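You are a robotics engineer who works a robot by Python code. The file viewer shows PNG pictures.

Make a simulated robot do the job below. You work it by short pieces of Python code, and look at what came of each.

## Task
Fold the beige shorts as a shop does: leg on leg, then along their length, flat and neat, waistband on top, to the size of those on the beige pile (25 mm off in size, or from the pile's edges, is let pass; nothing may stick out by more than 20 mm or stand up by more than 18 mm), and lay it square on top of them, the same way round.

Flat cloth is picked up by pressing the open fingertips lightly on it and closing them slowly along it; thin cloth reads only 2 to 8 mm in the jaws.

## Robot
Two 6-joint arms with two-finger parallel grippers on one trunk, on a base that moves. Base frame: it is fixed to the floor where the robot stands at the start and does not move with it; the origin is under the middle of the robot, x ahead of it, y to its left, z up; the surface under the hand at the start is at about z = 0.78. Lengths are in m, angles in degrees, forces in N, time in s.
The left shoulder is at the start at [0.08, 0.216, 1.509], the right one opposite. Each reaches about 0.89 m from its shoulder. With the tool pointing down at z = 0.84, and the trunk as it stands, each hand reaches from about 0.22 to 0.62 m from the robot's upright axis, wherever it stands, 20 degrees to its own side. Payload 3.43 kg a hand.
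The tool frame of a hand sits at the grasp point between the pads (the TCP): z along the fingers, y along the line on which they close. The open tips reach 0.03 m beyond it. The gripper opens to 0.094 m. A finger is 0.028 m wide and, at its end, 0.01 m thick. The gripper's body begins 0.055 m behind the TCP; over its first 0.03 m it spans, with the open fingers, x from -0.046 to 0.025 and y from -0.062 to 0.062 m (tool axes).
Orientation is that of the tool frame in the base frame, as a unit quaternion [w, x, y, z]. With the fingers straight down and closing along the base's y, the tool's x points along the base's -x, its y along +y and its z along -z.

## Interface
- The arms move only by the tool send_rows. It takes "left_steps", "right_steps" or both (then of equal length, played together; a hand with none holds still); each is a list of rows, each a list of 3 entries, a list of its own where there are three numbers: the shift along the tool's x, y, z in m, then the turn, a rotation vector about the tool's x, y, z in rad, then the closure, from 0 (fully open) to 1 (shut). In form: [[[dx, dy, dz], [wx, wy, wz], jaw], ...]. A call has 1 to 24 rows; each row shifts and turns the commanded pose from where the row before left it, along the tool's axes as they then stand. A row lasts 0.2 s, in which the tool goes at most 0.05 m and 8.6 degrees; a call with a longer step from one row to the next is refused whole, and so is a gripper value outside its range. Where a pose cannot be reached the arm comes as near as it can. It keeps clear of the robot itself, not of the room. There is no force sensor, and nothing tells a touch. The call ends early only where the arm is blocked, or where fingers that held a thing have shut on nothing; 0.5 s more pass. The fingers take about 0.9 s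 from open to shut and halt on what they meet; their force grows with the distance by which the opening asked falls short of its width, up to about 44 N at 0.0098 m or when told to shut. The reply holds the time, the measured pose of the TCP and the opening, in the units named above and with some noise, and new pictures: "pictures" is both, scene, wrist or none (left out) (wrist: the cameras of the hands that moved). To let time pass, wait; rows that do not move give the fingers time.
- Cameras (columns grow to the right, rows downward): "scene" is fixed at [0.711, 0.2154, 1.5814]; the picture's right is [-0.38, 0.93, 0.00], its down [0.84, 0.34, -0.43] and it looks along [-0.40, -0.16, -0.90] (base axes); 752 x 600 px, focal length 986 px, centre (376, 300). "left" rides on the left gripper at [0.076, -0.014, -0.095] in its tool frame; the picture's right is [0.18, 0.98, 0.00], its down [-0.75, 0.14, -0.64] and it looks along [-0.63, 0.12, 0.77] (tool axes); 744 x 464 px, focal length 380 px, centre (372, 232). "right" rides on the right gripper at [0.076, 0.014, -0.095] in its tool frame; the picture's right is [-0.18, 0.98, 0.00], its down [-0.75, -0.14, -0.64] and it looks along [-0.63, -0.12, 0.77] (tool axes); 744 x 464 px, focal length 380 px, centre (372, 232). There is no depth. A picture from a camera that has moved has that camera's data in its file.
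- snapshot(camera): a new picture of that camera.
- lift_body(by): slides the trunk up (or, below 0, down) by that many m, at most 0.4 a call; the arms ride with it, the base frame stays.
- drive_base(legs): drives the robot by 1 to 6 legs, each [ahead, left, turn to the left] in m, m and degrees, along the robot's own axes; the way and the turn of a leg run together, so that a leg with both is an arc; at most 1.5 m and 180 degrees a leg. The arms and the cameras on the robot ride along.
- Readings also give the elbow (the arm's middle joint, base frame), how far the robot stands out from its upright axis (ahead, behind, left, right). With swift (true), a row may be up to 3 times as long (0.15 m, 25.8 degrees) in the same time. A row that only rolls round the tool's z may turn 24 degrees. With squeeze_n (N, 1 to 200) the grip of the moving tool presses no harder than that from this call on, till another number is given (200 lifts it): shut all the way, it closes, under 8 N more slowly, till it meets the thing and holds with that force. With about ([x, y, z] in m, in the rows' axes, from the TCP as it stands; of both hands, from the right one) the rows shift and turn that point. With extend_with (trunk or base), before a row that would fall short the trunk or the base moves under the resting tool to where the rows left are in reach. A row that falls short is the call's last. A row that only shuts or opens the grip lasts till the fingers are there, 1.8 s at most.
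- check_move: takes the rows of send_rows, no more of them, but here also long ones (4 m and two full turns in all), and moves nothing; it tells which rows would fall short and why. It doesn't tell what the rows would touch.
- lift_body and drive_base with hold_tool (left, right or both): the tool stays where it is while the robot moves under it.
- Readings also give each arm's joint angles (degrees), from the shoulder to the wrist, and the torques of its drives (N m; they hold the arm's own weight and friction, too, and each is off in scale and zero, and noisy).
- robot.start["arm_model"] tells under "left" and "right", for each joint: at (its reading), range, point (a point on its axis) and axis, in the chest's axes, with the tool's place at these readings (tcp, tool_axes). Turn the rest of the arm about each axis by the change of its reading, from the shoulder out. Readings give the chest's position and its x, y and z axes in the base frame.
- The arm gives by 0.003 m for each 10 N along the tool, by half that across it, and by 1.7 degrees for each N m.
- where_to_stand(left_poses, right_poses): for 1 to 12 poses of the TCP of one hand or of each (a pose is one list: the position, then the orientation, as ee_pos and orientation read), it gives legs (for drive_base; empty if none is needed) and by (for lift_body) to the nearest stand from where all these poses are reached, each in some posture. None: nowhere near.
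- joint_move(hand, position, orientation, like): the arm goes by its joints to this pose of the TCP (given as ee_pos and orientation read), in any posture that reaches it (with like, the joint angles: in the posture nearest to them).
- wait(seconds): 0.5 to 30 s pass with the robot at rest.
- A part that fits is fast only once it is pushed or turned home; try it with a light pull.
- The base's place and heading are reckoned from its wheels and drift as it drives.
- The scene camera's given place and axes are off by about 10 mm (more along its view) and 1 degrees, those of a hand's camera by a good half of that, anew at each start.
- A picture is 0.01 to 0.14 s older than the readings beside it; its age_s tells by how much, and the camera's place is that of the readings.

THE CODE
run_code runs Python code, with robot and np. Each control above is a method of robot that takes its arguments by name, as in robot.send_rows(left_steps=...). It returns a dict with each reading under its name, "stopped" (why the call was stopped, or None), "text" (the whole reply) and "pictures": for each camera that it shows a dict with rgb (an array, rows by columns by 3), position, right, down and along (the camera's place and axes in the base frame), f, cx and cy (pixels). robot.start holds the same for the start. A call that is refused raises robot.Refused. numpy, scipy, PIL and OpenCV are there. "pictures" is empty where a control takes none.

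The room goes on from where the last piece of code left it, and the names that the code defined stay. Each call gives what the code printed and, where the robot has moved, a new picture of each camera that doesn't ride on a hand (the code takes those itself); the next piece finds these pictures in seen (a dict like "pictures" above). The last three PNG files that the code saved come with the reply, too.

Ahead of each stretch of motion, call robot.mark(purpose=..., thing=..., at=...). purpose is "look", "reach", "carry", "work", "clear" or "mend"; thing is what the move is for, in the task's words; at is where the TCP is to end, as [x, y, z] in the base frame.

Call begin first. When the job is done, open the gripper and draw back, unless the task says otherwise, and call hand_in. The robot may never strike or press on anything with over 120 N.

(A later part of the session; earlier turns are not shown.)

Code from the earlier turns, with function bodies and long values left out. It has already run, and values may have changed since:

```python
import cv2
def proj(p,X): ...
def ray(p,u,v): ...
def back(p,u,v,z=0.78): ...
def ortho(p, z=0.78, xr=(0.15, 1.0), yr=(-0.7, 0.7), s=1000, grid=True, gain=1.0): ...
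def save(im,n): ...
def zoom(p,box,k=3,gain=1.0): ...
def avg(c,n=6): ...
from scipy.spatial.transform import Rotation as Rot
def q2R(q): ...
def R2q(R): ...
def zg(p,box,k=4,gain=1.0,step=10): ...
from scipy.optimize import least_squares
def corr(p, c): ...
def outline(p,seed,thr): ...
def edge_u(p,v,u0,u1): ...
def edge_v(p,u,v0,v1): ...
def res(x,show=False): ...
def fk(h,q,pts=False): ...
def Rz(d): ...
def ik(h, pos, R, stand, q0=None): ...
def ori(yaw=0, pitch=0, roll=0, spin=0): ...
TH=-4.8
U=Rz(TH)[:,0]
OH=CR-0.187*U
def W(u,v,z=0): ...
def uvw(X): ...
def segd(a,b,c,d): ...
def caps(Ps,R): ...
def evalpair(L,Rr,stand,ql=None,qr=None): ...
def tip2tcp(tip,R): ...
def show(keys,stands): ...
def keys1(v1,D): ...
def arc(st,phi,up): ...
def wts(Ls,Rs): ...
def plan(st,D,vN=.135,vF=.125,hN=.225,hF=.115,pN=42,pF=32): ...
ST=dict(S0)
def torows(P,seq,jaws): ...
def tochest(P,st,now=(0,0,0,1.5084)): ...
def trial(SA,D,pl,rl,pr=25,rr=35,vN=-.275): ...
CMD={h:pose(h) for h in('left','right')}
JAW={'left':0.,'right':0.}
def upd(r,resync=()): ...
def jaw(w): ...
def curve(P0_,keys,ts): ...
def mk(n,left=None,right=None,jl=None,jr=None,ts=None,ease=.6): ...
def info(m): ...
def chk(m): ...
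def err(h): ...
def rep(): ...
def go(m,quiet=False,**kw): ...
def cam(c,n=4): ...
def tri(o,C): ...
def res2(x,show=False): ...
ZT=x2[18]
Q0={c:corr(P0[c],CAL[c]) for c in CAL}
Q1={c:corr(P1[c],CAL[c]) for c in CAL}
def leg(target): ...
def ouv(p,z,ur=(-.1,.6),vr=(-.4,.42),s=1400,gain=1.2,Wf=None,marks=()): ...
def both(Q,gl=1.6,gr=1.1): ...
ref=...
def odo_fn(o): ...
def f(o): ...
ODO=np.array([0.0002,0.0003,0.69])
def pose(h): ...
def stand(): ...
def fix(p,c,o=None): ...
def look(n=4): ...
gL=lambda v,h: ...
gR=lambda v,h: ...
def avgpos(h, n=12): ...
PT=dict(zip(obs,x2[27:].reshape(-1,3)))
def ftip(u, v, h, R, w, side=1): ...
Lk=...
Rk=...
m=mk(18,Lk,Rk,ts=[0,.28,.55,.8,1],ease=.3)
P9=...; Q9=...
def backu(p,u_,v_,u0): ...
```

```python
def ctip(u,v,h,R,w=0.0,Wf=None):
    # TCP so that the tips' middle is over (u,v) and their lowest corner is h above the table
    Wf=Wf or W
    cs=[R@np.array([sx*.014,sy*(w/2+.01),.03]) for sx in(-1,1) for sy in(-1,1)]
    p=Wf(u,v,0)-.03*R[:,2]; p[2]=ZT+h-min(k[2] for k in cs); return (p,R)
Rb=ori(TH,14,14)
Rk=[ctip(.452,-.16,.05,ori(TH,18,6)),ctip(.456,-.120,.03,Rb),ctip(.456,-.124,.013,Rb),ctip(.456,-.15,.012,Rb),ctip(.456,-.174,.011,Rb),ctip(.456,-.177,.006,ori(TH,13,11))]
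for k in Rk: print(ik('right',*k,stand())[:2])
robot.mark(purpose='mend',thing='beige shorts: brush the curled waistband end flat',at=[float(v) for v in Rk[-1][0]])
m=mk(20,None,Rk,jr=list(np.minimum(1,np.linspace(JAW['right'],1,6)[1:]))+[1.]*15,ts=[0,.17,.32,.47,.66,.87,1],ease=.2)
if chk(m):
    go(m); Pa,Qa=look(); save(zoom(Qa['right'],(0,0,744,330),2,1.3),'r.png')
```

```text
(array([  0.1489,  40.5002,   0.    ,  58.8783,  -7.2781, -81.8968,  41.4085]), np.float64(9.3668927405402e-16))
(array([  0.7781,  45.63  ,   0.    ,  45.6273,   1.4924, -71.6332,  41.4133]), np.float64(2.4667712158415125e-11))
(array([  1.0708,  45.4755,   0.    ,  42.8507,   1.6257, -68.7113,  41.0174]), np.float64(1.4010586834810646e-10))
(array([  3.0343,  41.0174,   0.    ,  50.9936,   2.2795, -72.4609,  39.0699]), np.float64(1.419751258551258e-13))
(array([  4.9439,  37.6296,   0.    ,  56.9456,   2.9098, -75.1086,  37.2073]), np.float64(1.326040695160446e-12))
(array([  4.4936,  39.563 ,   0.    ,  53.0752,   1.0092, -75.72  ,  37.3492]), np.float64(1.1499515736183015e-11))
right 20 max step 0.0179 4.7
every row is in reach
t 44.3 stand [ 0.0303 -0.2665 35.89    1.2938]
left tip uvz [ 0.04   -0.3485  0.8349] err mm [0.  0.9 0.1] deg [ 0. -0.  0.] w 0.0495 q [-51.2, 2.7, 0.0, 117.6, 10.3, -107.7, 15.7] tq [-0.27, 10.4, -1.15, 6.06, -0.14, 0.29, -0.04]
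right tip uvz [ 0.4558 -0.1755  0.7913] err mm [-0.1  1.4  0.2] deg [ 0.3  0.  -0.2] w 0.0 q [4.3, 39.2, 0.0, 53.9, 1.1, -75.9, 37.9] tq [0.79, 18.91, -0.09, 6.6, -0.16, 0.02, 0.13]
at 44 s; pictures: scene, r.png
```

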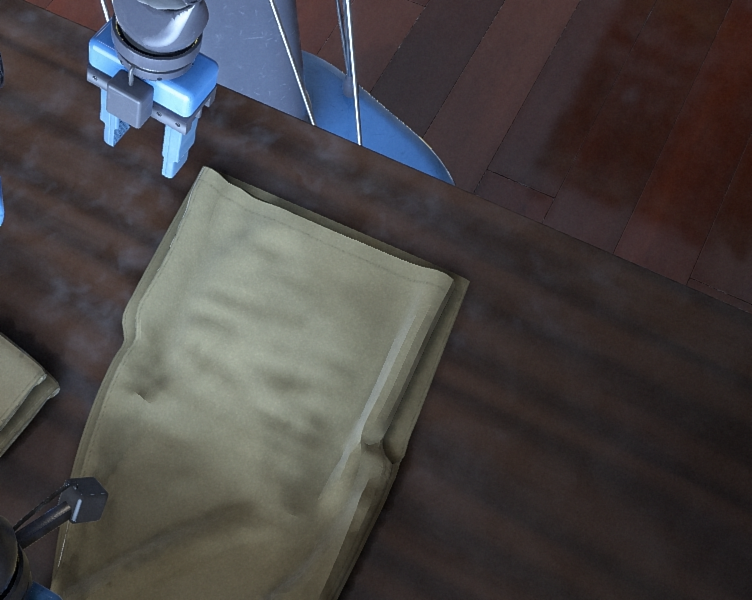

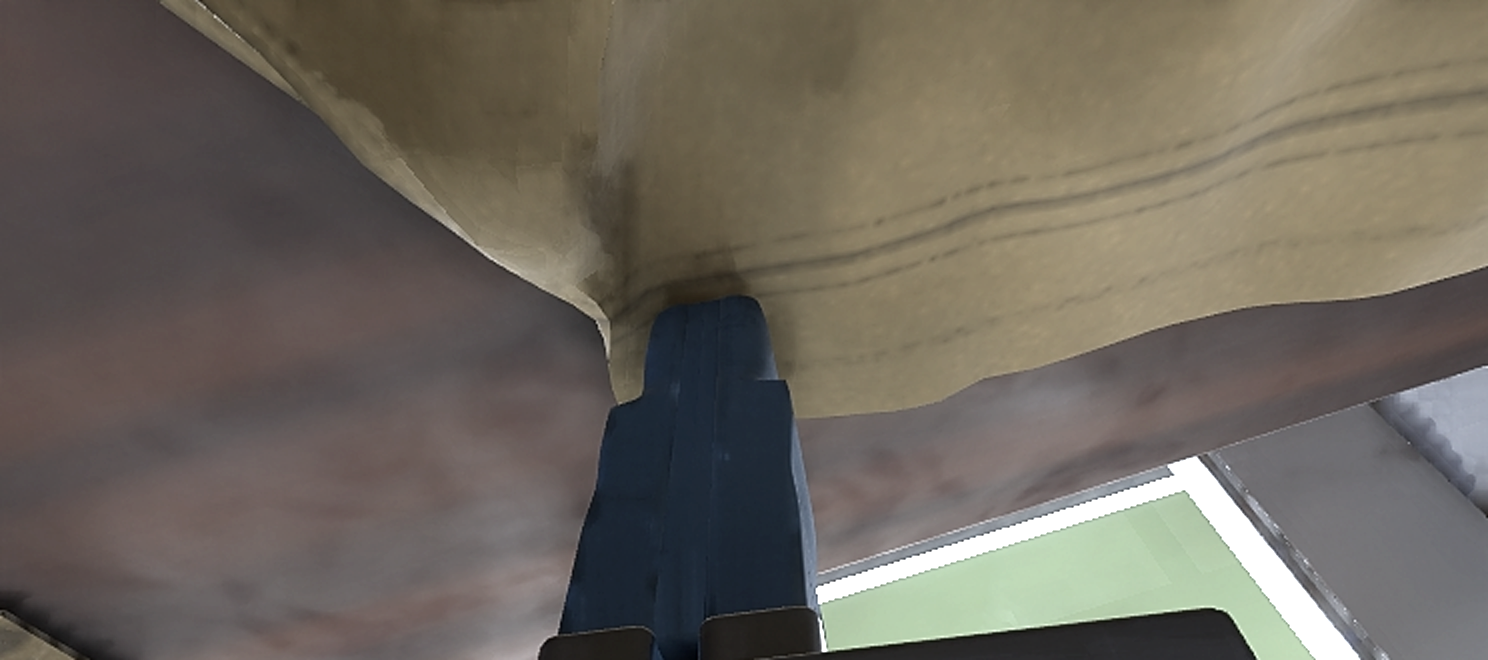

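```python
THP=-11.0; UP=Rz(THP)[:,0]; VP=Rz(THP)[:,1]; OP=np.array([0.5605,-0.172,0]); ZP=0.807
def WP(u,v,z=0): return OP+u*UP+v*VP+np.array([0,0,z])
def uvp(X): d=np.array(X)-OP; return np.array([d@UP,d@VP,X[2]])
for n,X in [('NL',PT['pNL']),('FL',PT['pFL']),('FR',back(Q1['right'],317,294,.806)),('NR',back(Q1['right'],108.5,210,.805)),('hem',back(Q0['right'],21,266.5,.799)),('bNL',PT['bNL']),('bNR',back(Q1['right'],110.5,192,.791)),('bhem',back(Q0['right'],0,255,.786)),('bFL',back(Q1['right'],423,227,.792))]: print(n,uvp(X))
def oL(yaw,pitch=0,roll=0): return ori(yaw,pitch,roll,-90)
def oR(yaw,pitch=0,roll=0): return ori(yaw,pitch,roll,90)
print(oL(0)[:,0],oR(0)[:,0])
def seq2():
    ks=[(tip2tcp(W(.208,-.05,ZT+.003),oL(TH+2)),tip2tcp(W(.215,-.245,ZT+.003),oR(TH+2))),
        (tip2tcp(W(.22,-.05,ZT+.12),oL(TH+2,18)),tip2tcp(W(.227,-.245,ZT+.12),oR(TH+2,18))),
        (tip2tcp(W(.27,-.07,ZT+.27),oL(TH+2,38)),tip2tcp(W(.277,-.265,ZT+.27),oR(TH+2,38)))]
    for u,h,p in[(.15,.25,38),(.275,.24,38),(.2,.16,42),(.08,.062,56),(.03,.017,66),(-.03,.05,66)]:
        ks.append((tip2tcp(WP(u,-.04,ZP+h),oL(THP+2,p)),tip2tcp(WP(u+.007,-.235,ZP+h),oR(THP+2,p))))
    return ks
ks=seq2()
for st in [(.05,-.23,-5,1.2937),(.05,-.23,-5,1.33)]:
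    print(st); show(ks,[np.array(st)]*len(ks))
hv=(tip2tcp(W(.208,-.05,ZT+.085),oL(TH+2,10)),tip2tcp(W(.215,-.245,ZT+.085),oR(TH+2,10,4)))
show([hv]*3,[stand(),np.array([.04,-.25,15,1.2937]),np.array([.05,-.23,-5,1.2937])])
```

```text
NL [-0.0008 -0.0002  0.8068]
FL [0.2582 0.0023 0.8009]
FR [ 0.255  -0.1806  0.806 ]
NR [-0.0064 -0.2616  0.805 ]
hem [ 0.1911 -0.2803  0.799 ]
bNL [0.0006 0.0103 0.7923]
bNR [-0.0169 -0.2503  0.791 ]
bhem [ 0.1847 -0.3109  0.786 ]
bFL [0.2512 0.0033 0.792 ]
[-0.  1.  0.] [-0. -1.  0.]
(0.05, -0.23, -5, 1.2937)
eL 0.000 eR 0.000 gap 0.079 [  22.    9.  102.   -0. -110. -109.] [-45.  32.  67.   0. -99. -47.] elb [0.24 0.   0.94] [ 0.28 -0.31  1.01]
eL 0.000 eR 0.000 gap 0.079 [  25.    8.  124.    8. -115. -108.] [ -50.   29.   92.  -14. -108.  -48.] elb [0.23 0.01 0.94] [ 0.26 -0.31  0.99]
eL 0.008 eR 0.000 gap 0.085 [  23.   17.  137.   14. -115. -100.] [ -50.   34.  105.  -29. -110.  -59.] elb [0.28 0.02 0.96] [ 0.28 -0.28  1.02]
eL 0.000 eR 0.000 gap 0.085 [ -20.   34.  109.  -10. -106.  -80.] [ -11.   30.  117.  -10. -109.  -81.] elb [ 0.36 -0.12  1.01] [ 0.32 -0.43  1.  ]
eL 0.000 eR 0.000 gap 0.085 [-17.  48.  77.  -8. -88. -79.] [ -7.  43.  88.  -7. -93. -82.] elb [ 0.42 -0.13  1.08] [ 0.38 -0.44  1.05]
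eL 0.000 eR 0.000 gap 0.085 [-19.  29.  96. -10. -83. -77.] [ -9.  24. 104.  -9. -86. -79.] elb [ 0.34 -0.11  0.99] [ 0.29 -0.44  0.98]
eL 0.000 eR 0.000 gap 0.085 [-26.  -2. 111. -22. -57. -65.] [-17.  -7. 116. -21. -57. -66.] elb [ 0.17 -0.04  0.93] [ 0.1  -0.45  0.93]
eL 0.000 eR 0.000 gap 0.085 [-31. -13. 107. -42. -39. -44.] [-23. -18. 111. -43. -38. -42.] elb [0.11 0.   0.93] [ 0.04 -0.48  0.94]
eL 0.000 eR 0.000 gap 0.085 [-38. -21. 120. -45. -46. -41.] [-32. -26. 123. -48. -47. -36.] elb [0.08 0.04 0.94] [-0.   -0.51  0.95]
(0.05, -0.23, -5, 1.33)
eL 0.000 eR 0.000 gap 0.079 [  22.    8.   96.   -0. -104. -109.] [-45.  32.  60.   0. -92. -47.] elb [0.23 0.   0.98] [ 0.28 -0.31  1.04]
eL 0.000 eR 0.000 gap 0.078 [  25.    4.  120.    7. -108. -109.] [ -50.   27.   88.  -14. -102.  -47.] elb [0.21 0.   0.97] [ 0.25 -0.31  1.02]
eL 0.000 eR 0.000 gap 0.085 [  23.   13.  135.   13. -111. -102.] [ -50.   31.  104.  -28. -105.  -57.] elb [0.26 0.01 0.99] [ 0.26 -0.3   1.04]
eL 0.000 eR 0.000 gap 0.085 [ -20.   30.  108.  -10. -100.  -79.] [ -11.   25.  115.   -9. -104.  -81.] elb [ 0.34 -0.11  1.03] [ 0.3  -0.43  1.02]
eL 0.000 eR 0.000 gap 0.085 [-17.  45.  76.  -8. -84. -78.] [ -7.  40.  86.  -7. -88. -81.] elb [ 0.41 -0.13  1.1 ] [ 0.37 -0.44  1.08]
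eL 0.000 eR 0.000 gap 0.085 [-19.  26.  92. -10. -78. -76.] [ -9.  21. 101.  -9. -81. -79.] elb [ 0.32 -0.1   1.02] [ 0.28 -0.44  1.01]
eL 0.000 eR 0.000 gap 0.085 [-26.  -3. 105. -23. -51. -62.] [-17.  -8. 111. -22. -51. -63.] elb [ 0.17 -0.03  0.97] [ 0.1  -0.45  0.97]
eL 0.000 eR 0.000 gap 0.085 [-31. -12. 100. -48. -34. -36.] [-23. -17. 104. -49. -34. -34.] elb [0.11 0.   0.97] [ 0.04 -0.47  0.97]
eL 0.000 eR 0.000 gap 0.085 [-38. -21. 113. -49. -42. -34.] [-32. -26. 116. -53. -43. -29.] elb [0.08 0.04 0.98] [-0.   -0.51  0.99]
eL 0.000 eR 0.001 gap 0.093 [ -21.   34.   77.    3. -102. -107.] [ -11.   10.  115.   -6. -115.  -43.] elb [0.2  0.02 1.02] [ 0.29 -0.32  0.94]
eL 0.000 eR 0.000 gap 0.093 [   0.   20.  101.    3. -111. -106.] [ -31.   20.  101.   -5. -111.  -43.] elb [0.21 0.02 0.97] [ 0.28 -0.33  0.96]
eL 0.005 eR 0.000 gap 0.092 [  24.    7.  118.    4. -115. -109.] [ -47.   28.   88.   -4. -106.  -46.] elb [0.23 0.   0.94] [ 0.26 -0.32  0.99]
at 44 s; pictures: none, as the robot has not moved
```

```python
robot.mark(purpose='reach',thing='beige shorts: both ends of the cross fold line',at=[float(v) for v in W(.211,-.245,ZT+.033)])
r=robot.lift_body(by=0.04); upd(r,('left','right')); print(r['stopped'])
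hv=(tip2tcp(W(.208,-.05,ZT+.09),oL(TH+1.5,8)),tip2tcp(W(.213,-.245,ZT+.09),oR(TH+1.5,8,4)))
show([hv]*3,[stand(),np.array([.04,-.25,15,1.3337]),np.array([.05,-.23,-5,1.3337])])
mid=(tip2tcp(W(.10,-.17,ZT+.10),ori(TH,10,-3,-45)),tip2tcp(W(.37,-.23,ZT+.085),ori(TH,10,6,42)))
m=mk(17,[mid[0],hv[0]],[mid[1],hv[1]],jl=jaw(.078),jr=jaw(.078),ease=.5)
ql=qr=None; g=[]
for a,b in zip(m['left'][1],m['right'][1]):
    ql,qr,el,er,d,_,_=evalpair(a,b,stand(),ql,qr); g.append(round(d,3))
print(g)
if chk(m) and min(g)>0.01:
    go(m); Pb,Qb=look(); save(both(Qb,1.3,1.3),'hands.png')
    save(ouv(Qb['left'],ZT+.012,(-.05,.55),(-.4,.1),s=1500,gain=1.3),'o_left.png'); save(ouv(Qb['right'],ZT+.012,(-.05,.55),(-.4,.1),s=1500,gain=1.3),'o_right.png')
```

```text
None
eL 0.000 eR 0.000 gap 0.093 [ -21.   34.   71.    2.  -97. -108.] [ -10.    9.  110.   -4. -111.  -42.] elb [0.2  0.01 1.06] [ 0.28 -0.33  0.98]
eL 0.000 eR 0.000 gap 0.093 [  -0.   19.   96.    3. -107. -107.] [ -30.   18.   97.   -4. -107.  -42.] elb [0.21 0.02 1.  ] [ 0.28 -0.33  1.  ]
eL 0.000 eR 0.000 gap 0.091 [  23.    7.  113.    3. -112. -110.] [ -47.   27.   84.   -3. -102.  -46.] elb [0.22 0.   0.98] [ 0.26 -0.32  1.03]
[np.float64(0.058), np.float64(0.063), np.float64(0.071), np.float64(0.081), np.float64(0.094), np.float64(0.111), np.float64(0.12), np.float64(0.126), np.float64(0.128), np.float64(0.122), np.float64(0.101), np.float64(0.086), np.float64(0.08), np.float64(0.083), np.float64(0.084), np.float64(0.087), np.float64(0.093)]
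left 17 max step 0.025 6.7
right 17 max step 0.0209 6.9
every row is in reach
t 49.6 stand [ 0.0303 -0.2665 35.89    1.3336]
left tip uvz [ 0.2078 -0.0503  0.8712] err mm [-0.3 -0.3  1. ] deg [ 0.  -0.   0.1] w 0.0765 q [-21.0, 34.2, 0.0, 71.3, 2.5, -97.9, -107.8] tq [-0.31, 19.43, -1.19, 7.03, -0.28, 0.2, 0.03]
right tip uvz [ 0.2125 -0.2456  0.8718] err mm [-0.4 -0.3  1.7] deg [-0.5  0.2  0.1] w 0.0783 q [-10.6, 8.9, 0.0, 110.4, -4.0, -111.5, -41.6] tq [0.76, 11.35, -0.15, 6.44, 0.01, 0.0, 0.11]
at 50 s; pictures: scene, hands.png, o_left.png, o_right.png
```

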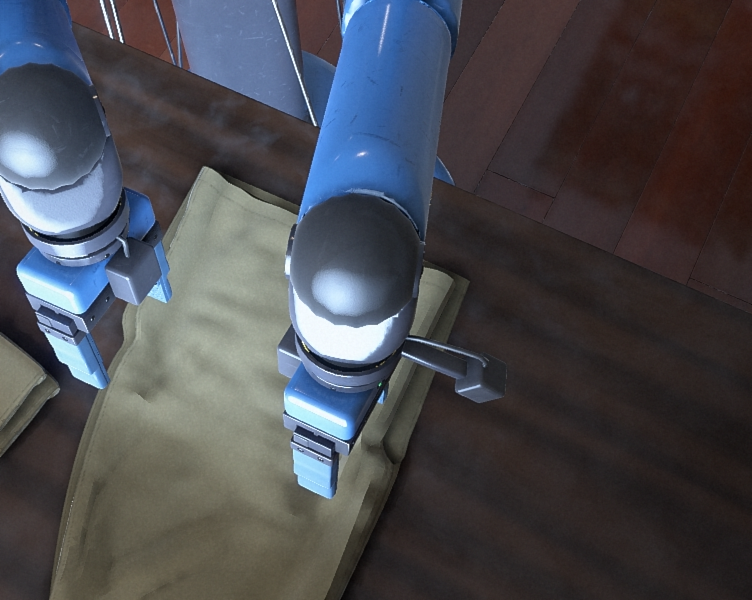

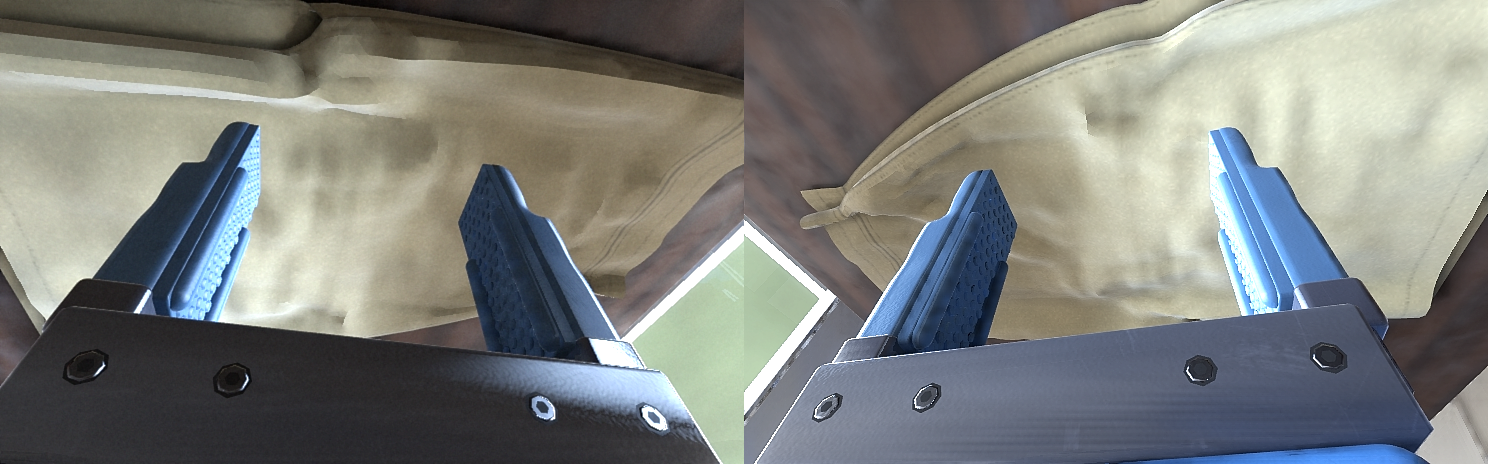

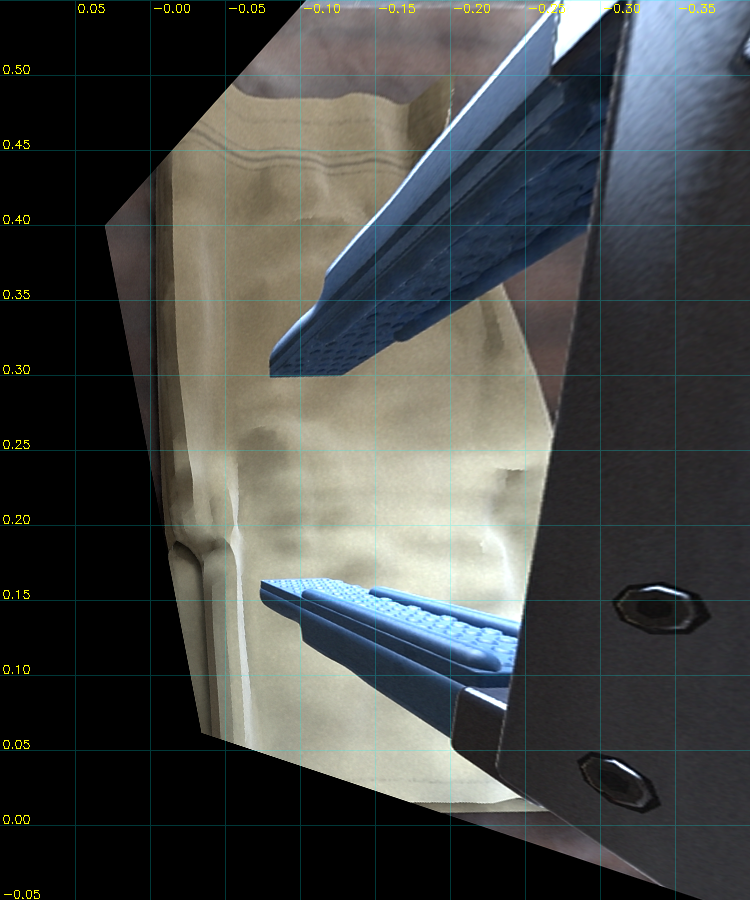

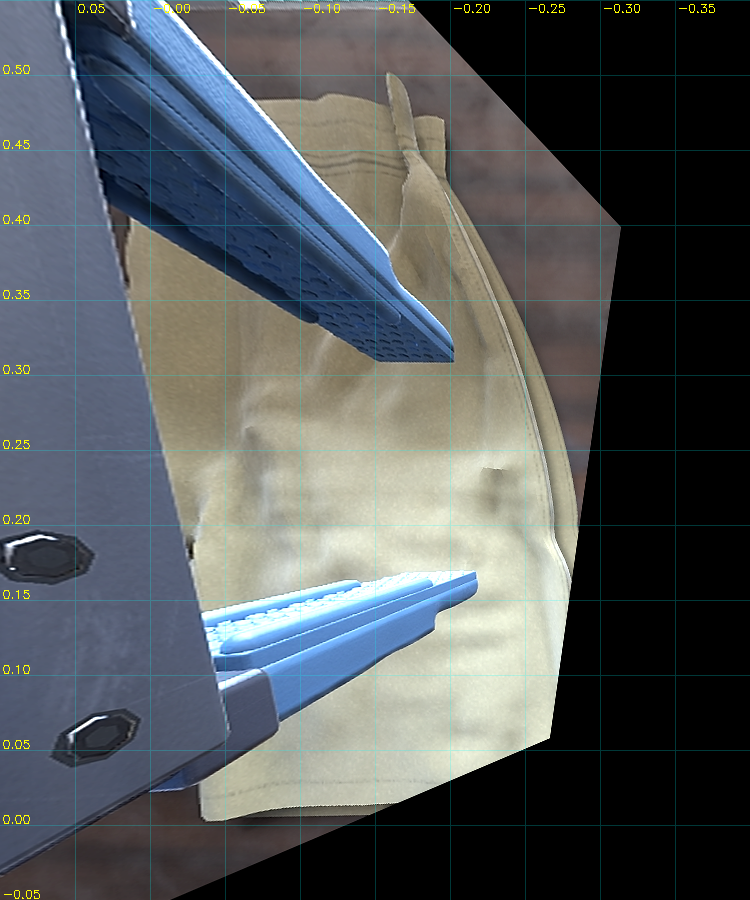

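```python
b={h:pose(h) for h in CMD}
l=leg((.05,-.23,-5)); print(l)
r=robot.drive_base(legs=[l],hold_tool='both'); upd(r,('left','right')); print(r['stopped']); rep()
for h in b:
    p,R=pose(h); print(h,(p-b[h][0])*1000,np.degrees(Rot.from_matrix(R@b[h][1].T).as_rotvec()))
Pc,Qc=look()
for c in('left','right'):
    g=[cv2.cvtColor(P[c]['rgb'],cv2.COLOR_RGB2GRAY).astype('f4')[0:120,20:720] for P in(Pb,Pc)]; print(c,cv2.phaseCorrelate(g[0],g[1]))
save(both(Qc,1.3,1.3),'hands.png')
```

```text
[0.029301267057941813, 0.030541656478472033, -40.89]
stopped in leg 1: the robot was blocked (the scanner: something stands in the base's way); the commanded pose is now the measured one
t 53.7 stand [ 0.0354 -0.2623 27.69    1.3336]
left tip uvz [ 0.2057 -0.0483  0.8711] err mm [0. 0. 0.] deg [0. 0. 0.] w 0.0765 q [-12.9, 27.4, 0.0, 82.7, 2.5, -102.4, -107.3] tq [-0.08, 17.56, -1.2, 6.6, -0.27, 0.17, -0.04]
right tip uvz [ 0.2117 -0.2441  0.8715] err mm [0. 0. 0.] deg [0. 0. 0.] w 0.0783 q [-19.1, 12.8, 0.0, 105.0, -3.8, -110.1, -41.7] tq [0.57, 12.31, -0.38, 6.05, -0.01, 0.04, 0.12]
left [-1.9252  2.077  -0.1   ] [ 0.079  -0.0826  0.0058]
right [-0.618   1.4927 -0.3   ] [0.1432 0.1483 0.3389]
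left ((0.20905612784508776, 0.5729413689704401), 0.8655061808338872)
right ((-0.3270916236877497, 0.4754765421104139), 0.8945397832658556)
at 54 s; pictures: scene, hands.png
```

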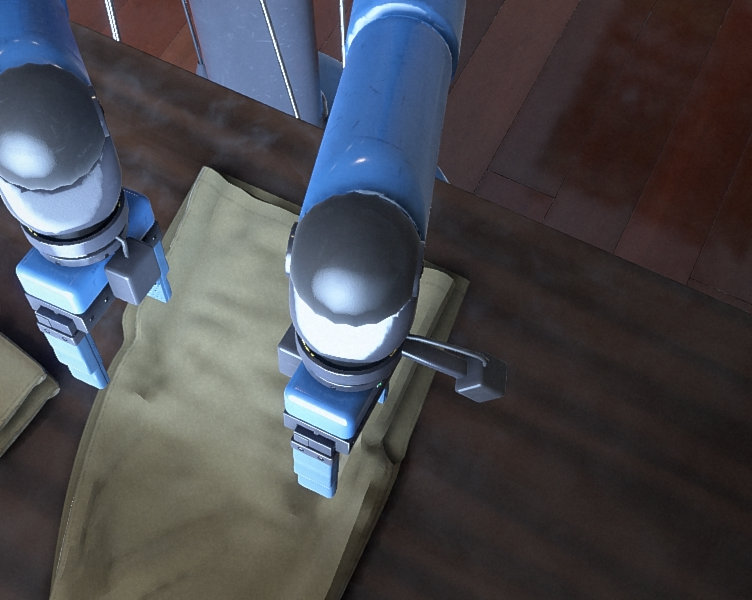

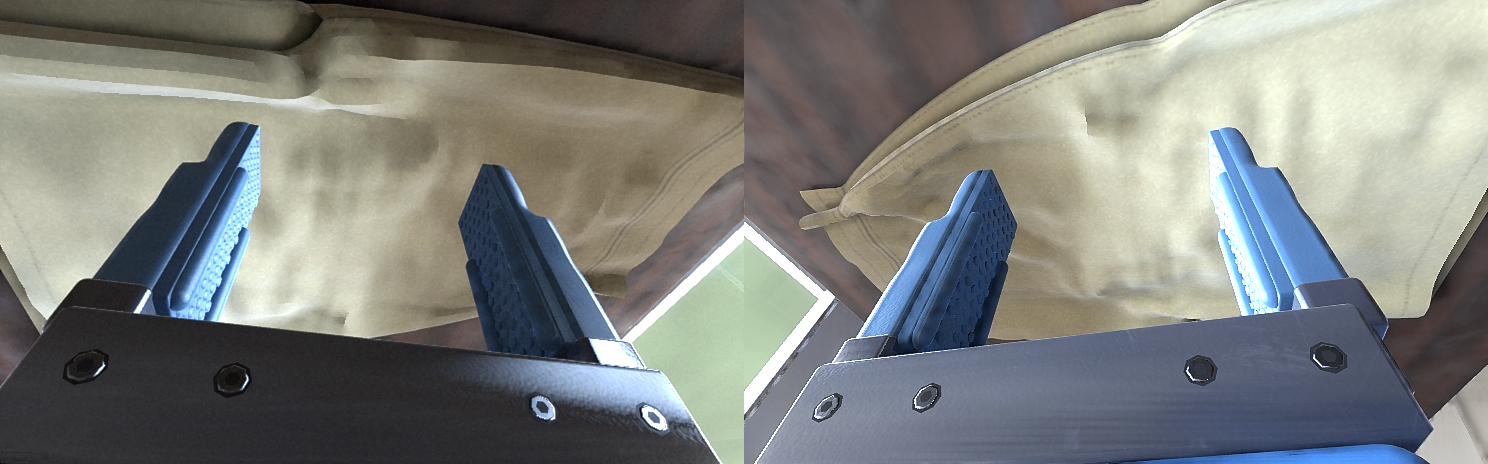

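```python
print(ST['stands out'])
def inv_odo(P): return (Rz(-ODO[2])@(P[0]-np.array([ODO[0],ODO[1],0])),Rz(-ODO[2])@P[1])
def ask(Ls,Rs):
    a={}
    if Ls: a['left_poses']=[[float(v) for v in inv_odo(L)[0]]+R2q(inv_odo(L)[1]) for L in Ls]
    if Rs: a['right_poses']=[[float(v) for v in inv_odo(L)[0]]+R2q(inv_odo(L)[1]) for L in Rs]
    r=robot.where_to_stand(**a); s=stand().copy()
    if r.get('legs') is None: return None
    for l in r['legs']: s[:2]+=Rz(s[2])[:2,:2]@np.array(l[:2]); s[2]+=l[2]
    return r['legs'],r['by'],s[:3]
ks=seq2()
print(ask([k[0] for k in ks],[k[1] for k in ks]))
print(ask([ks[4][0],ks[7][0]],[ks[4][1],ks[7][1]]))
for y in(-.1,-.2,-.3,-.4):
    for x in(.66,.70,.73):
        print(x,y,ask([((x,y+.2,.82),ori(TH))],[((x-.03,y-.2,.82),ori(TH))]))
```

```text
[0.66, 0.38, 0.36, 0.35]
None
([[0.075, 0.075, 0.0], [0.0, 0.0, -30.0]], -0.1, array([ 0.0669, -0.161 , -2.31  ]))
0.66 -0.1 ([[0.075, 0.075, 0.0], [0.0, 0.0, -30.0]], -0.1, array([ 0.0669, -0.161 , -2.31  ]))
0.7 -0.1 ([[0.15, 0.15, 0.0], [0.0, 0.0, -30.0]], -0.1, array([ 0.0985, -0.0598, -2.31  ]))
0.73 -0.1 ([[0.15, 0.15, 0.0], [0.0, 0.0, -30.0]], -0.1, array([ 0.0985, -0.0598, -2.31  ]))
0.66 -0.2 ([[0.075, 0.075, 0.0], [0.0, 0.0, -30.0]], -0.1, array([ 0.0669, -0.161 , -2.31  ]))
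0.7 -0.2 ([[0.15, 0.15, 0.0], [0.0, 0.0, -30.0]], -0.1, array([ 0.0985, -0.0598, -2.31  ]))
0.73 -0.2 ([[0.15, 0.15, 0.0], [0.0, 0.0, -30.0]], -0.1, array([ 0.0985, -0.0598, -2.31  ]))
0.66 -0.3 ([[0.075, 0.075, 0.0], [0.0, 0.0, -30.0]], -0.1, array([ 0.0669, -0.161 , -2.31  ]))
0.7 -0.3 ([[0.075, 0.075, 0.0], [0.0, 0.0, -30.0]], -0.1, array([ 0.0669, -0.161 , -2.31  ]))
0.73 -0.3 None
0.66 -0.4 ([[0.15, -0.675, 0.0], [0.0, 0.0, 15.0]], 0.0, array([ 0.4819, -0.7903, 42.69  ]))
0.7 -0.4 ([[0.15, -0.675, 0.0]], 0.0, array([ 0.4819, -0.7903, 27.69  ]))
0.73 -0.4 ([[0.15, -0.675, 0.0]], 0.0, array([ 0.4819, -0.7903, 27.69  ]))
at 54 s; pictures: scene
```

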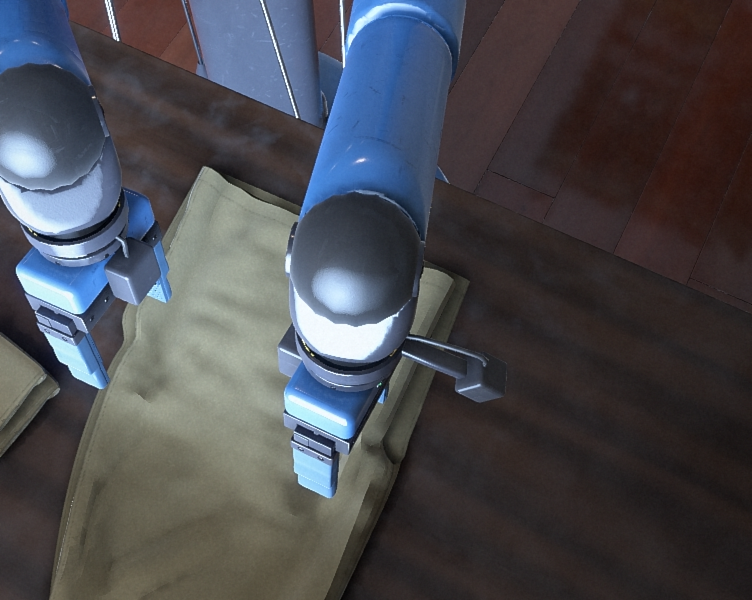

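```python
SC=np.array([.05,-.16,-4,1.3336])
ks=seq2(); ks=[hv]+ks
show(ks,[SC]*len(ks))
now=stand()
Ls=[tochest(k[0],SC,now) for k in ks]; Rs=[tochest(k[1],SC,now) for k in ks]
print(robot.check_move(left_steps=torows(pose('left'),Ls,[0]*len(ks)),right_steps=torows(pose('right'),Rs,[0]*len(ks)))['text'])
show([hv]*2,[np.array([.035,-.19,27.7,1.3336]),np.array([.04,-.175,12,1.3336])])
```

```text
eL 0.000 eR 0.000 gap 0.093 [  11.    5.  115.    2. -112. -100.] [ -39.   19.   95.   -2. -106.  -52.] elb [0.21 0.06 0.98] [ 0.24 -0.29  1.  ]
eL 0.000 eR 0.000 gap 0.085 [  10.    6.   98.   -0. -104.  -99.] [-38.  23.  74.   0. -97. -53.] elb [0.22 0.06 0.98] [ 0.26 -0.28  1.02]
eL 0.000 eR 0.000 gap 0.085 [  12.    2.  123.    3. -107.  -99.] [ -43.   19.  100.  -12. -105.  -53.] elb [0.19 0.06 0.97] [ 0.23 -0.28  1.  ]
eL 0.000 eR 0.000 gap 0.085 [   9.   11.  137.    5. -110.  -94.] [ -43.   24.  115.  -25. -107.  -63.] elb [0.25 0.06 0.99] [ 0.26 -0.27  1.02]
eL 0.000 eR 0.000 gap 0.085 [-29.  34.  99. -15. -97. -73.] [   0.   25.  116.   -3. -103.  -87.] elb [ 0.34 -0.08  1.05] [ 0.3  -0.39  1.02]
eL 0.000 eR 0.000 gap 0.085 [-24.  51.  64. -12. -78. -72.] [  2.  39.  86.  -2. -88. -87.] elb [ 0.41 -0.1   1.13] [ 0.37 -0.41  1.08]
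eL 0.000 eR 0.000 gap 0.085 [-27.  32.  83. -15. -75. -69.] [  1.  20. 101.  -3. -80. -86.] elb [ 0.33 -0.07  1.04] [ 0.27 -0.39  1.01]
eL 0.000 eR 0.000 gap 0.085 [-36.   4.  97. -32. -54. -51.] [ -2. -10. 112.  -8. -47. -80.] elb [0.19 0.01 0.98] [ 0.09 -0.38  0.97]
eL 0.000 eR 0.000 gap 0.085 [-42.  -5.  92. -56. -42. -26.] [ -5. -20. 106. -26. -22. -62.] elb [0.15 0.04 0.97] [ 0.03 -0.38  0.98]
eL 0.000 eR 0.000 gap 0.085 [-49. -12. 106. -55. -51. -26.] [ -9. -30. 118. -31. -26. -55.] elb [0.12 0.08 0.97] [-0.03 -0.4   1.  ]
every row is in reach
eL 0.000 eR 0.000 gap 0.093 [ -21.   26.   85.    1. -103.  -99.] [ -11.    5.  115.   -3. -111.  -49.] elb [0.19 0.06 1.02] [ 0.26 -0.3   0.98]
eL 0.000 eR 0.000 gap 0.093 [  -6.   15.  101.    1. -109.  -98.] [ -26.   13.  105.   -2. -109.  -50.] elb [0.2  0.07 0.99] [ 0.25 -0.3   0.99]
at 54 s; pictures: scene
```

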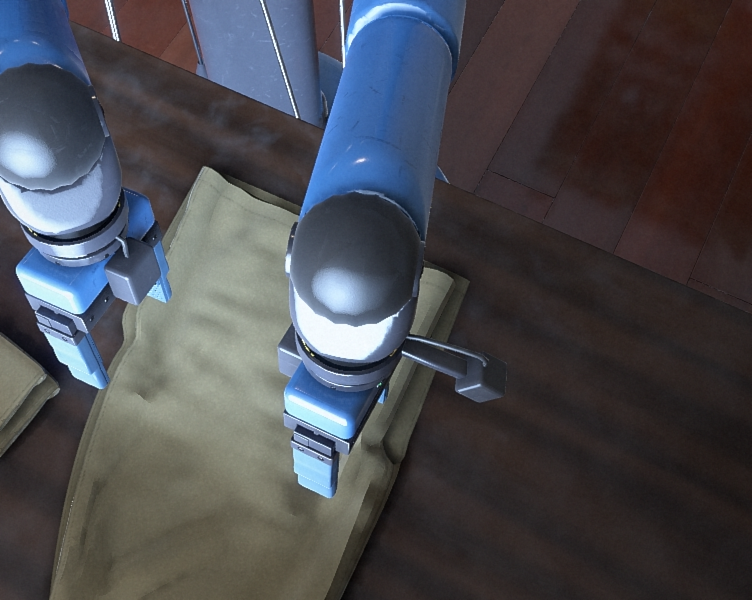

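```python
def leg2(a,b):
    dphi=b[2]-a[2]; d=Rz(-a[2]-dphi/2)[:2,:2]@(np.array(b[:2])-np.array(a[:2])); d=d/np.sinc(np.radians(dphi)/2/np.pi); return [float(d[0]),float(d[1]),float(dphi)]
s0=stand(); s1=(.032,-.19,s0[2]); legs=[leg2(s0,s1),leg2(s1,SC)]; print(legs)
r=robot.drive_base(legs=legs,hold_tool='both'); upd(r,('left','right')); print(r['stopped']); rep()
for h in b:
    p,R=pose(h); print(h,(p-b[h][0])*1000,np.degrees(Rot.from_matrix(R@b[h][1].T).as_rotvec()))
Pc,Qc=look()
for c in('left','right'):
    g=[cv2.cvtColor(P[c]['rgb'],cv2.COLOR_RGB2GRAY).astype('f4')[0:120,20:720] for P in(Pb,Pc)]; print(c,cv2.phaseCorrelate(g[0],g[1]))
```

```text
[[0.030615356638681153, 0.0655795055892923, 0.0], [0.02408042773956798, 0.02599652571590872, -31.69]]
None
t 60.6 stand [ 0.0524 -0.1573 -3.01    1.3336]
left tip uvz [ 0.2011 -0.039   0.8709] err mm [0. 0. 0.] deg [0. 0. 0.] w 0.0765 q [11.6, 4.5, 0.0, 115.8, 1.8, -112.3, -100.0] tq [-0.45, 11.24, -1.34, 6.39, -0.28, 0.17, -0.04]
right tip uvz [ 0.2105 -0.2352  0.8717] err mm [0. 0. 0.] deg [0. 0. 0.] w 0.0783 q [-39.3, 19.7, 0.0, 95.1, -2.1, -106.5, -52.2] tq [0.68, 15.2, 0.01, 6.03, 0.04, 0.1, 0.1]
left [-5.7429 11.8317 -0.3   ] [-0.1507 -0.0778  0.964 ]
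right [-1.0264 10.4884 -0.1   ] [-0.0028  0.2028  1.3054]
left ((0.4615956986570495, 6.176695246741573), 0.5458190061427929)
right ((-1.2167625580062236, -4.170799658683066), 0.5259358874073735)
at 61 s; pictures: scene
```

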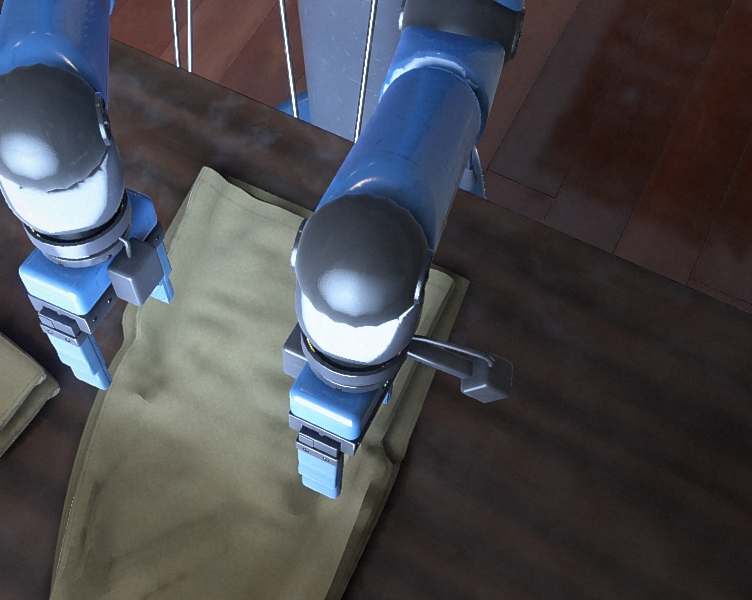

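```python
from scipy.ndimage import map_coordinates, gaussian_filter
def hp(p):
    g=cv2.cvtColor(p['rgb'],cv2.COLOR_RGB2GRAY).astype(float); a=gaussian_filter(g,1.5); return (a-gaussian_filter(g,10))/(gaussian_filter(g,10)+10)
smp={'left':[(u,v) for u in range(20,720,5) for v in range(12,112,4) if v>(u-430)*.3+5],'right':[(u,v) for u in range(200,720,5) for v in range(12,120,4) if v>(420-u)*.36+5]}
G={c:(hp(Pb[c]),hp(Pc[c])) for c in smp}; XS={c:np.array([back(Qb[c],u,v,ZT+.014) for u,v in smp[c]]) for c in smp}
def f(o):
    r=[]
    for c in smp:
        uv,_=proj(fix(Pc[c],c,o),XS[c]); a=np.array(smp[c]); r+=list(map_coordinates(G[c][1],[uv[:,1],uv[:,0]],order=1,mode='nearest')-G[c][0][a[:,1],a[:,0]])
    return np.array(r)
best=None
for o0 in[(0.0,0.002,-.4),(.003,0,-.3),(0,0.004,-.6)]:
    s=least_squares(f,np.array(o0),x_scale=[.001,.001,.1],diff_step=None,loss='soft_l1',f_scale=.03); print(s.x,s.cost)
    if best is None or s.cost<best.cost: best=s
ODO=best.x.copy()
for h in CMD: CMD[h]=pose(h)
rep(); Qc={c:fix(Pc[c],c) for c in Pc}
save(ouv(Qc['scene'],ZT+.01,(-.05,.45),(-.4,.1),s=1800,gain=1.2),'o_scene.png')
for h in CMD:
    p,R=pose(h); print(h,[proj(Qc['scene'],p+R@np.array([x,y,.03]))[0].round(0) for x in(-.014,.014) for y in((.049,) if h=='left' else(-.049,))])
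```

```text
[ 0.003   0.0003 -0.2551] 0.47267505758653583
[ 0.003   0.0003 -0.2551] 0.4726750591255139
[ 0.003   0.0003 -0.2551] 0.4726750575635093
t 60.6 stand [ 0.0526 -0.1582 -3.9551  1.3336]
left tip uvz [ 0.2063 -0.0473  0.8709] err mm [0. 0. 0.] deg [0. 0. 0.] w 0.0765 q [11.6, 4.5, 0.0, 115.8, 1.8, -112.3, -100.0] tq [-0.45, 11.24, -1.34, 6.39, -0.28, 0.17, -0.04]
right tip uvz [ 0.2124 -0.2437  0.8717] err mm [0. 0. 0.] deg [0. 0. 0.] w 0.0783 q [-39.3, 19.7, 0.0, 95.1, -2.1, -106.5, -52.2] tq [0.68, 15.2, 0.01, 6.03, 0.04, 0.1, 0.1]
left [array([297., 486.]), array([331., 503.])]
right [array([101., 393.]), array([ 71., 379.])]
at 61 s; pictures: o_scene.png
```

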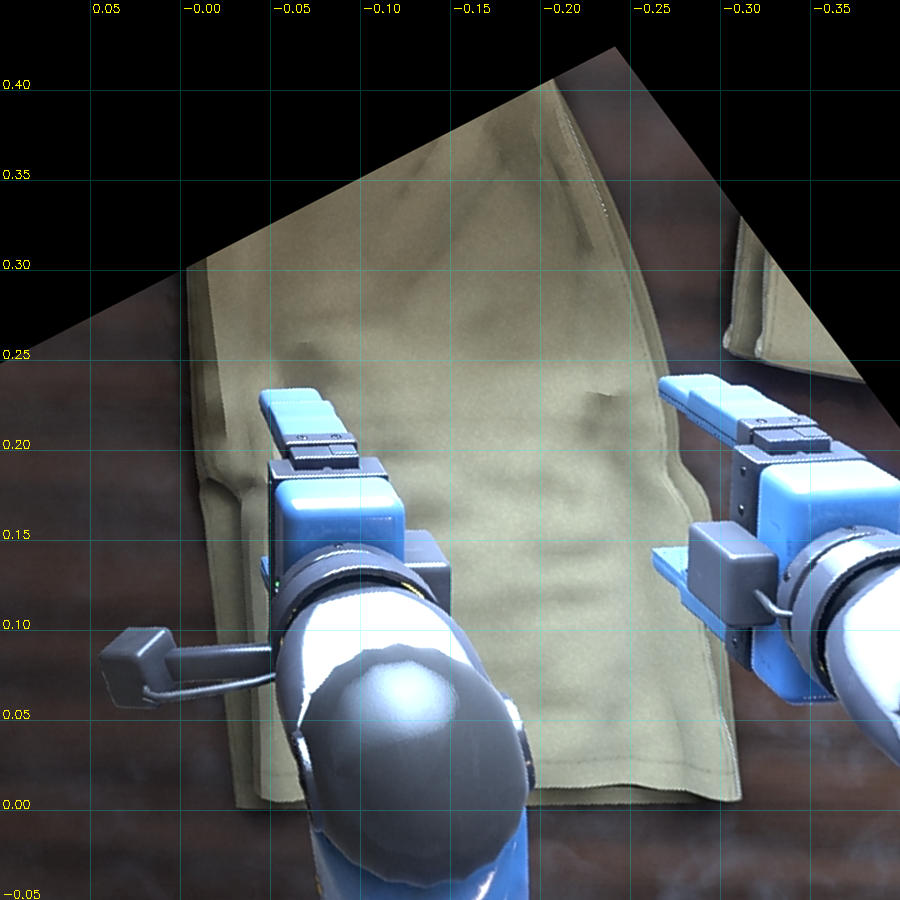

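```python
g2L=lambda h:tip2tcp(W(.212,-.050,ZT+h),oL(TH+1.5)); g2R=lambda h:tip2tcp(W(.217,-.243,ZT+h),oR(TH+1.5))
robot.mark(purpose='reach',thing='beige shorts: pinch all layers at both ends of the cross fold line',at=[float(v) for v in g2R(.003)[0]])
m=mk(10,[g2L(.028),g2L(.0025)],[g2R(.028),g2R(.0025)],ts=[0,.55,1],ease=.8)
if chk(m):
    go(m); Pd,Qd=look(); save(both(Qd,1.3,1.3),'hands.png')
```

```text
left 10 max step 0.0147 2.2
right 10 max step 0.0148 2.2
every row is in reach
t 62.9 stand [ 0.0526 -0.1582 -3.9551  1.3338]
left tip uvz [ 0.2122 -0.0505  0.7851] err mm [ 0.2 -0.5  2.4] deg [0.  0.  0.1] w 0.0767 q [10.1, 6.9, 0.0, 97.1, 0.1, -104.1, -99.3] tq [-0.52, 9.68, -1.72, 4.93, -0.34, -0.1, 0.02]
right tip uvz [ 0.217  -0.2434  0.7852] err mm [-0.1 -0.4  2.5] deg [-0.  -0.2 -0.3] w 0.0783 q [-38.1, 23.5, 0.0, 73.7, -0.1, -97.1, -52.3] tq [0.49, 13.83, 0.02, 4.8, 0.2, 0.0, 0.03]
at 63 s; pictures: scene, hands.png
```

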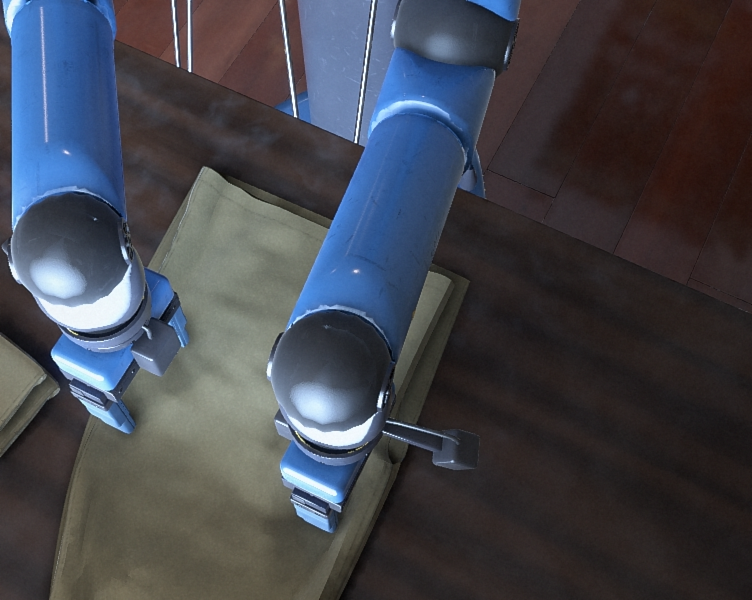

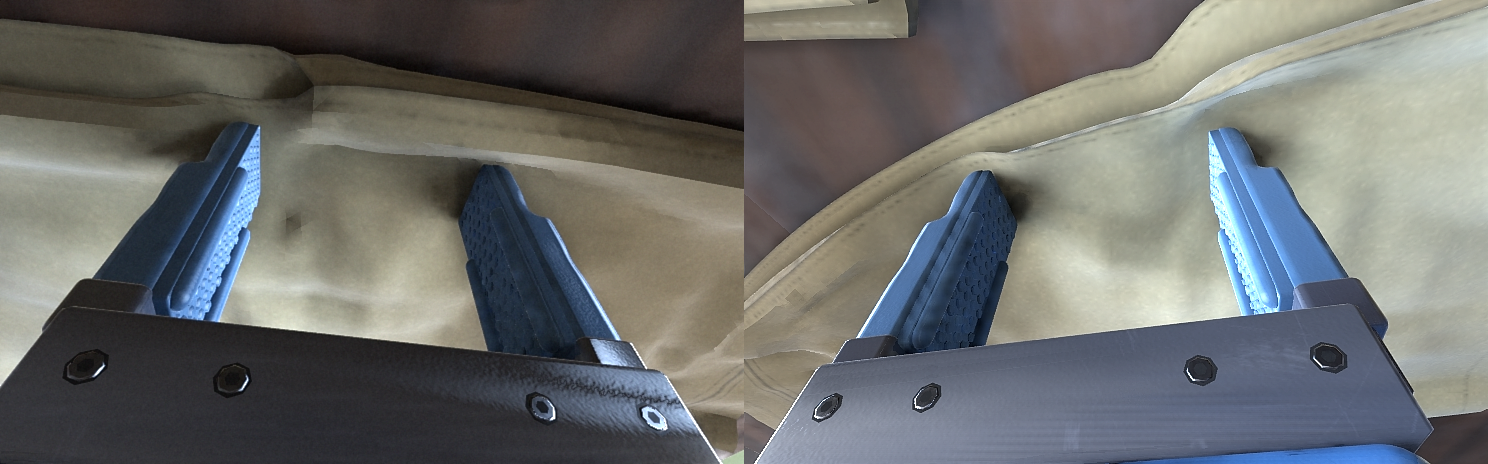

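```python
n=15; sj=np.clip(np.arange(1,n+1)/13,0,1); m={}
for h,g in(('left',g2L),('right',g2R)):
    seq=[g(.0025+.0008*a) for a in sj]; js=list(JAW[h]+(1-JAW[h])*sj); m[h]=(torows(CMD[h],seq,js),seq,js)
go(m); Pe,Qe=look(); save(zoom(Qe['left'],(0,0,744,340),2,1.4),'l.png'); save(zoom(Qe['right'],(0,0,744,340),2,1.3),'r.png')
```

```text
t 73.8 stand [ 0.0526 -0.1582 -3.9551  1.3337]
left tip uvz [ 0.2113 -0.0502  0.7858] err mm [-0.8 -0.3  2.3] deg [ 0.2 -0.3  0. ] w 0.011 q [9.9, 6.6, 0.0, 97.7, -0.2, -104.1, -99.3] tq [-0.1, 9.52, -1.28, 4.55, -0.38, -0.07, 0.02]
right tip uvz [ 0.2179 -0.2421  0.7874] err mm [0.9 0.6 3.9] deg [ 0.4 -0.3 -0.3] w 0.0092 q [-38.0, 23.6, 0.0, 74.0, 0.3, -97.3, -52.4] tq [1.07, 11.24, 0.33, 3.95, -0.18, -0.48, 0.05]
at 74 s; pictures: scene, l.png, r.png
```

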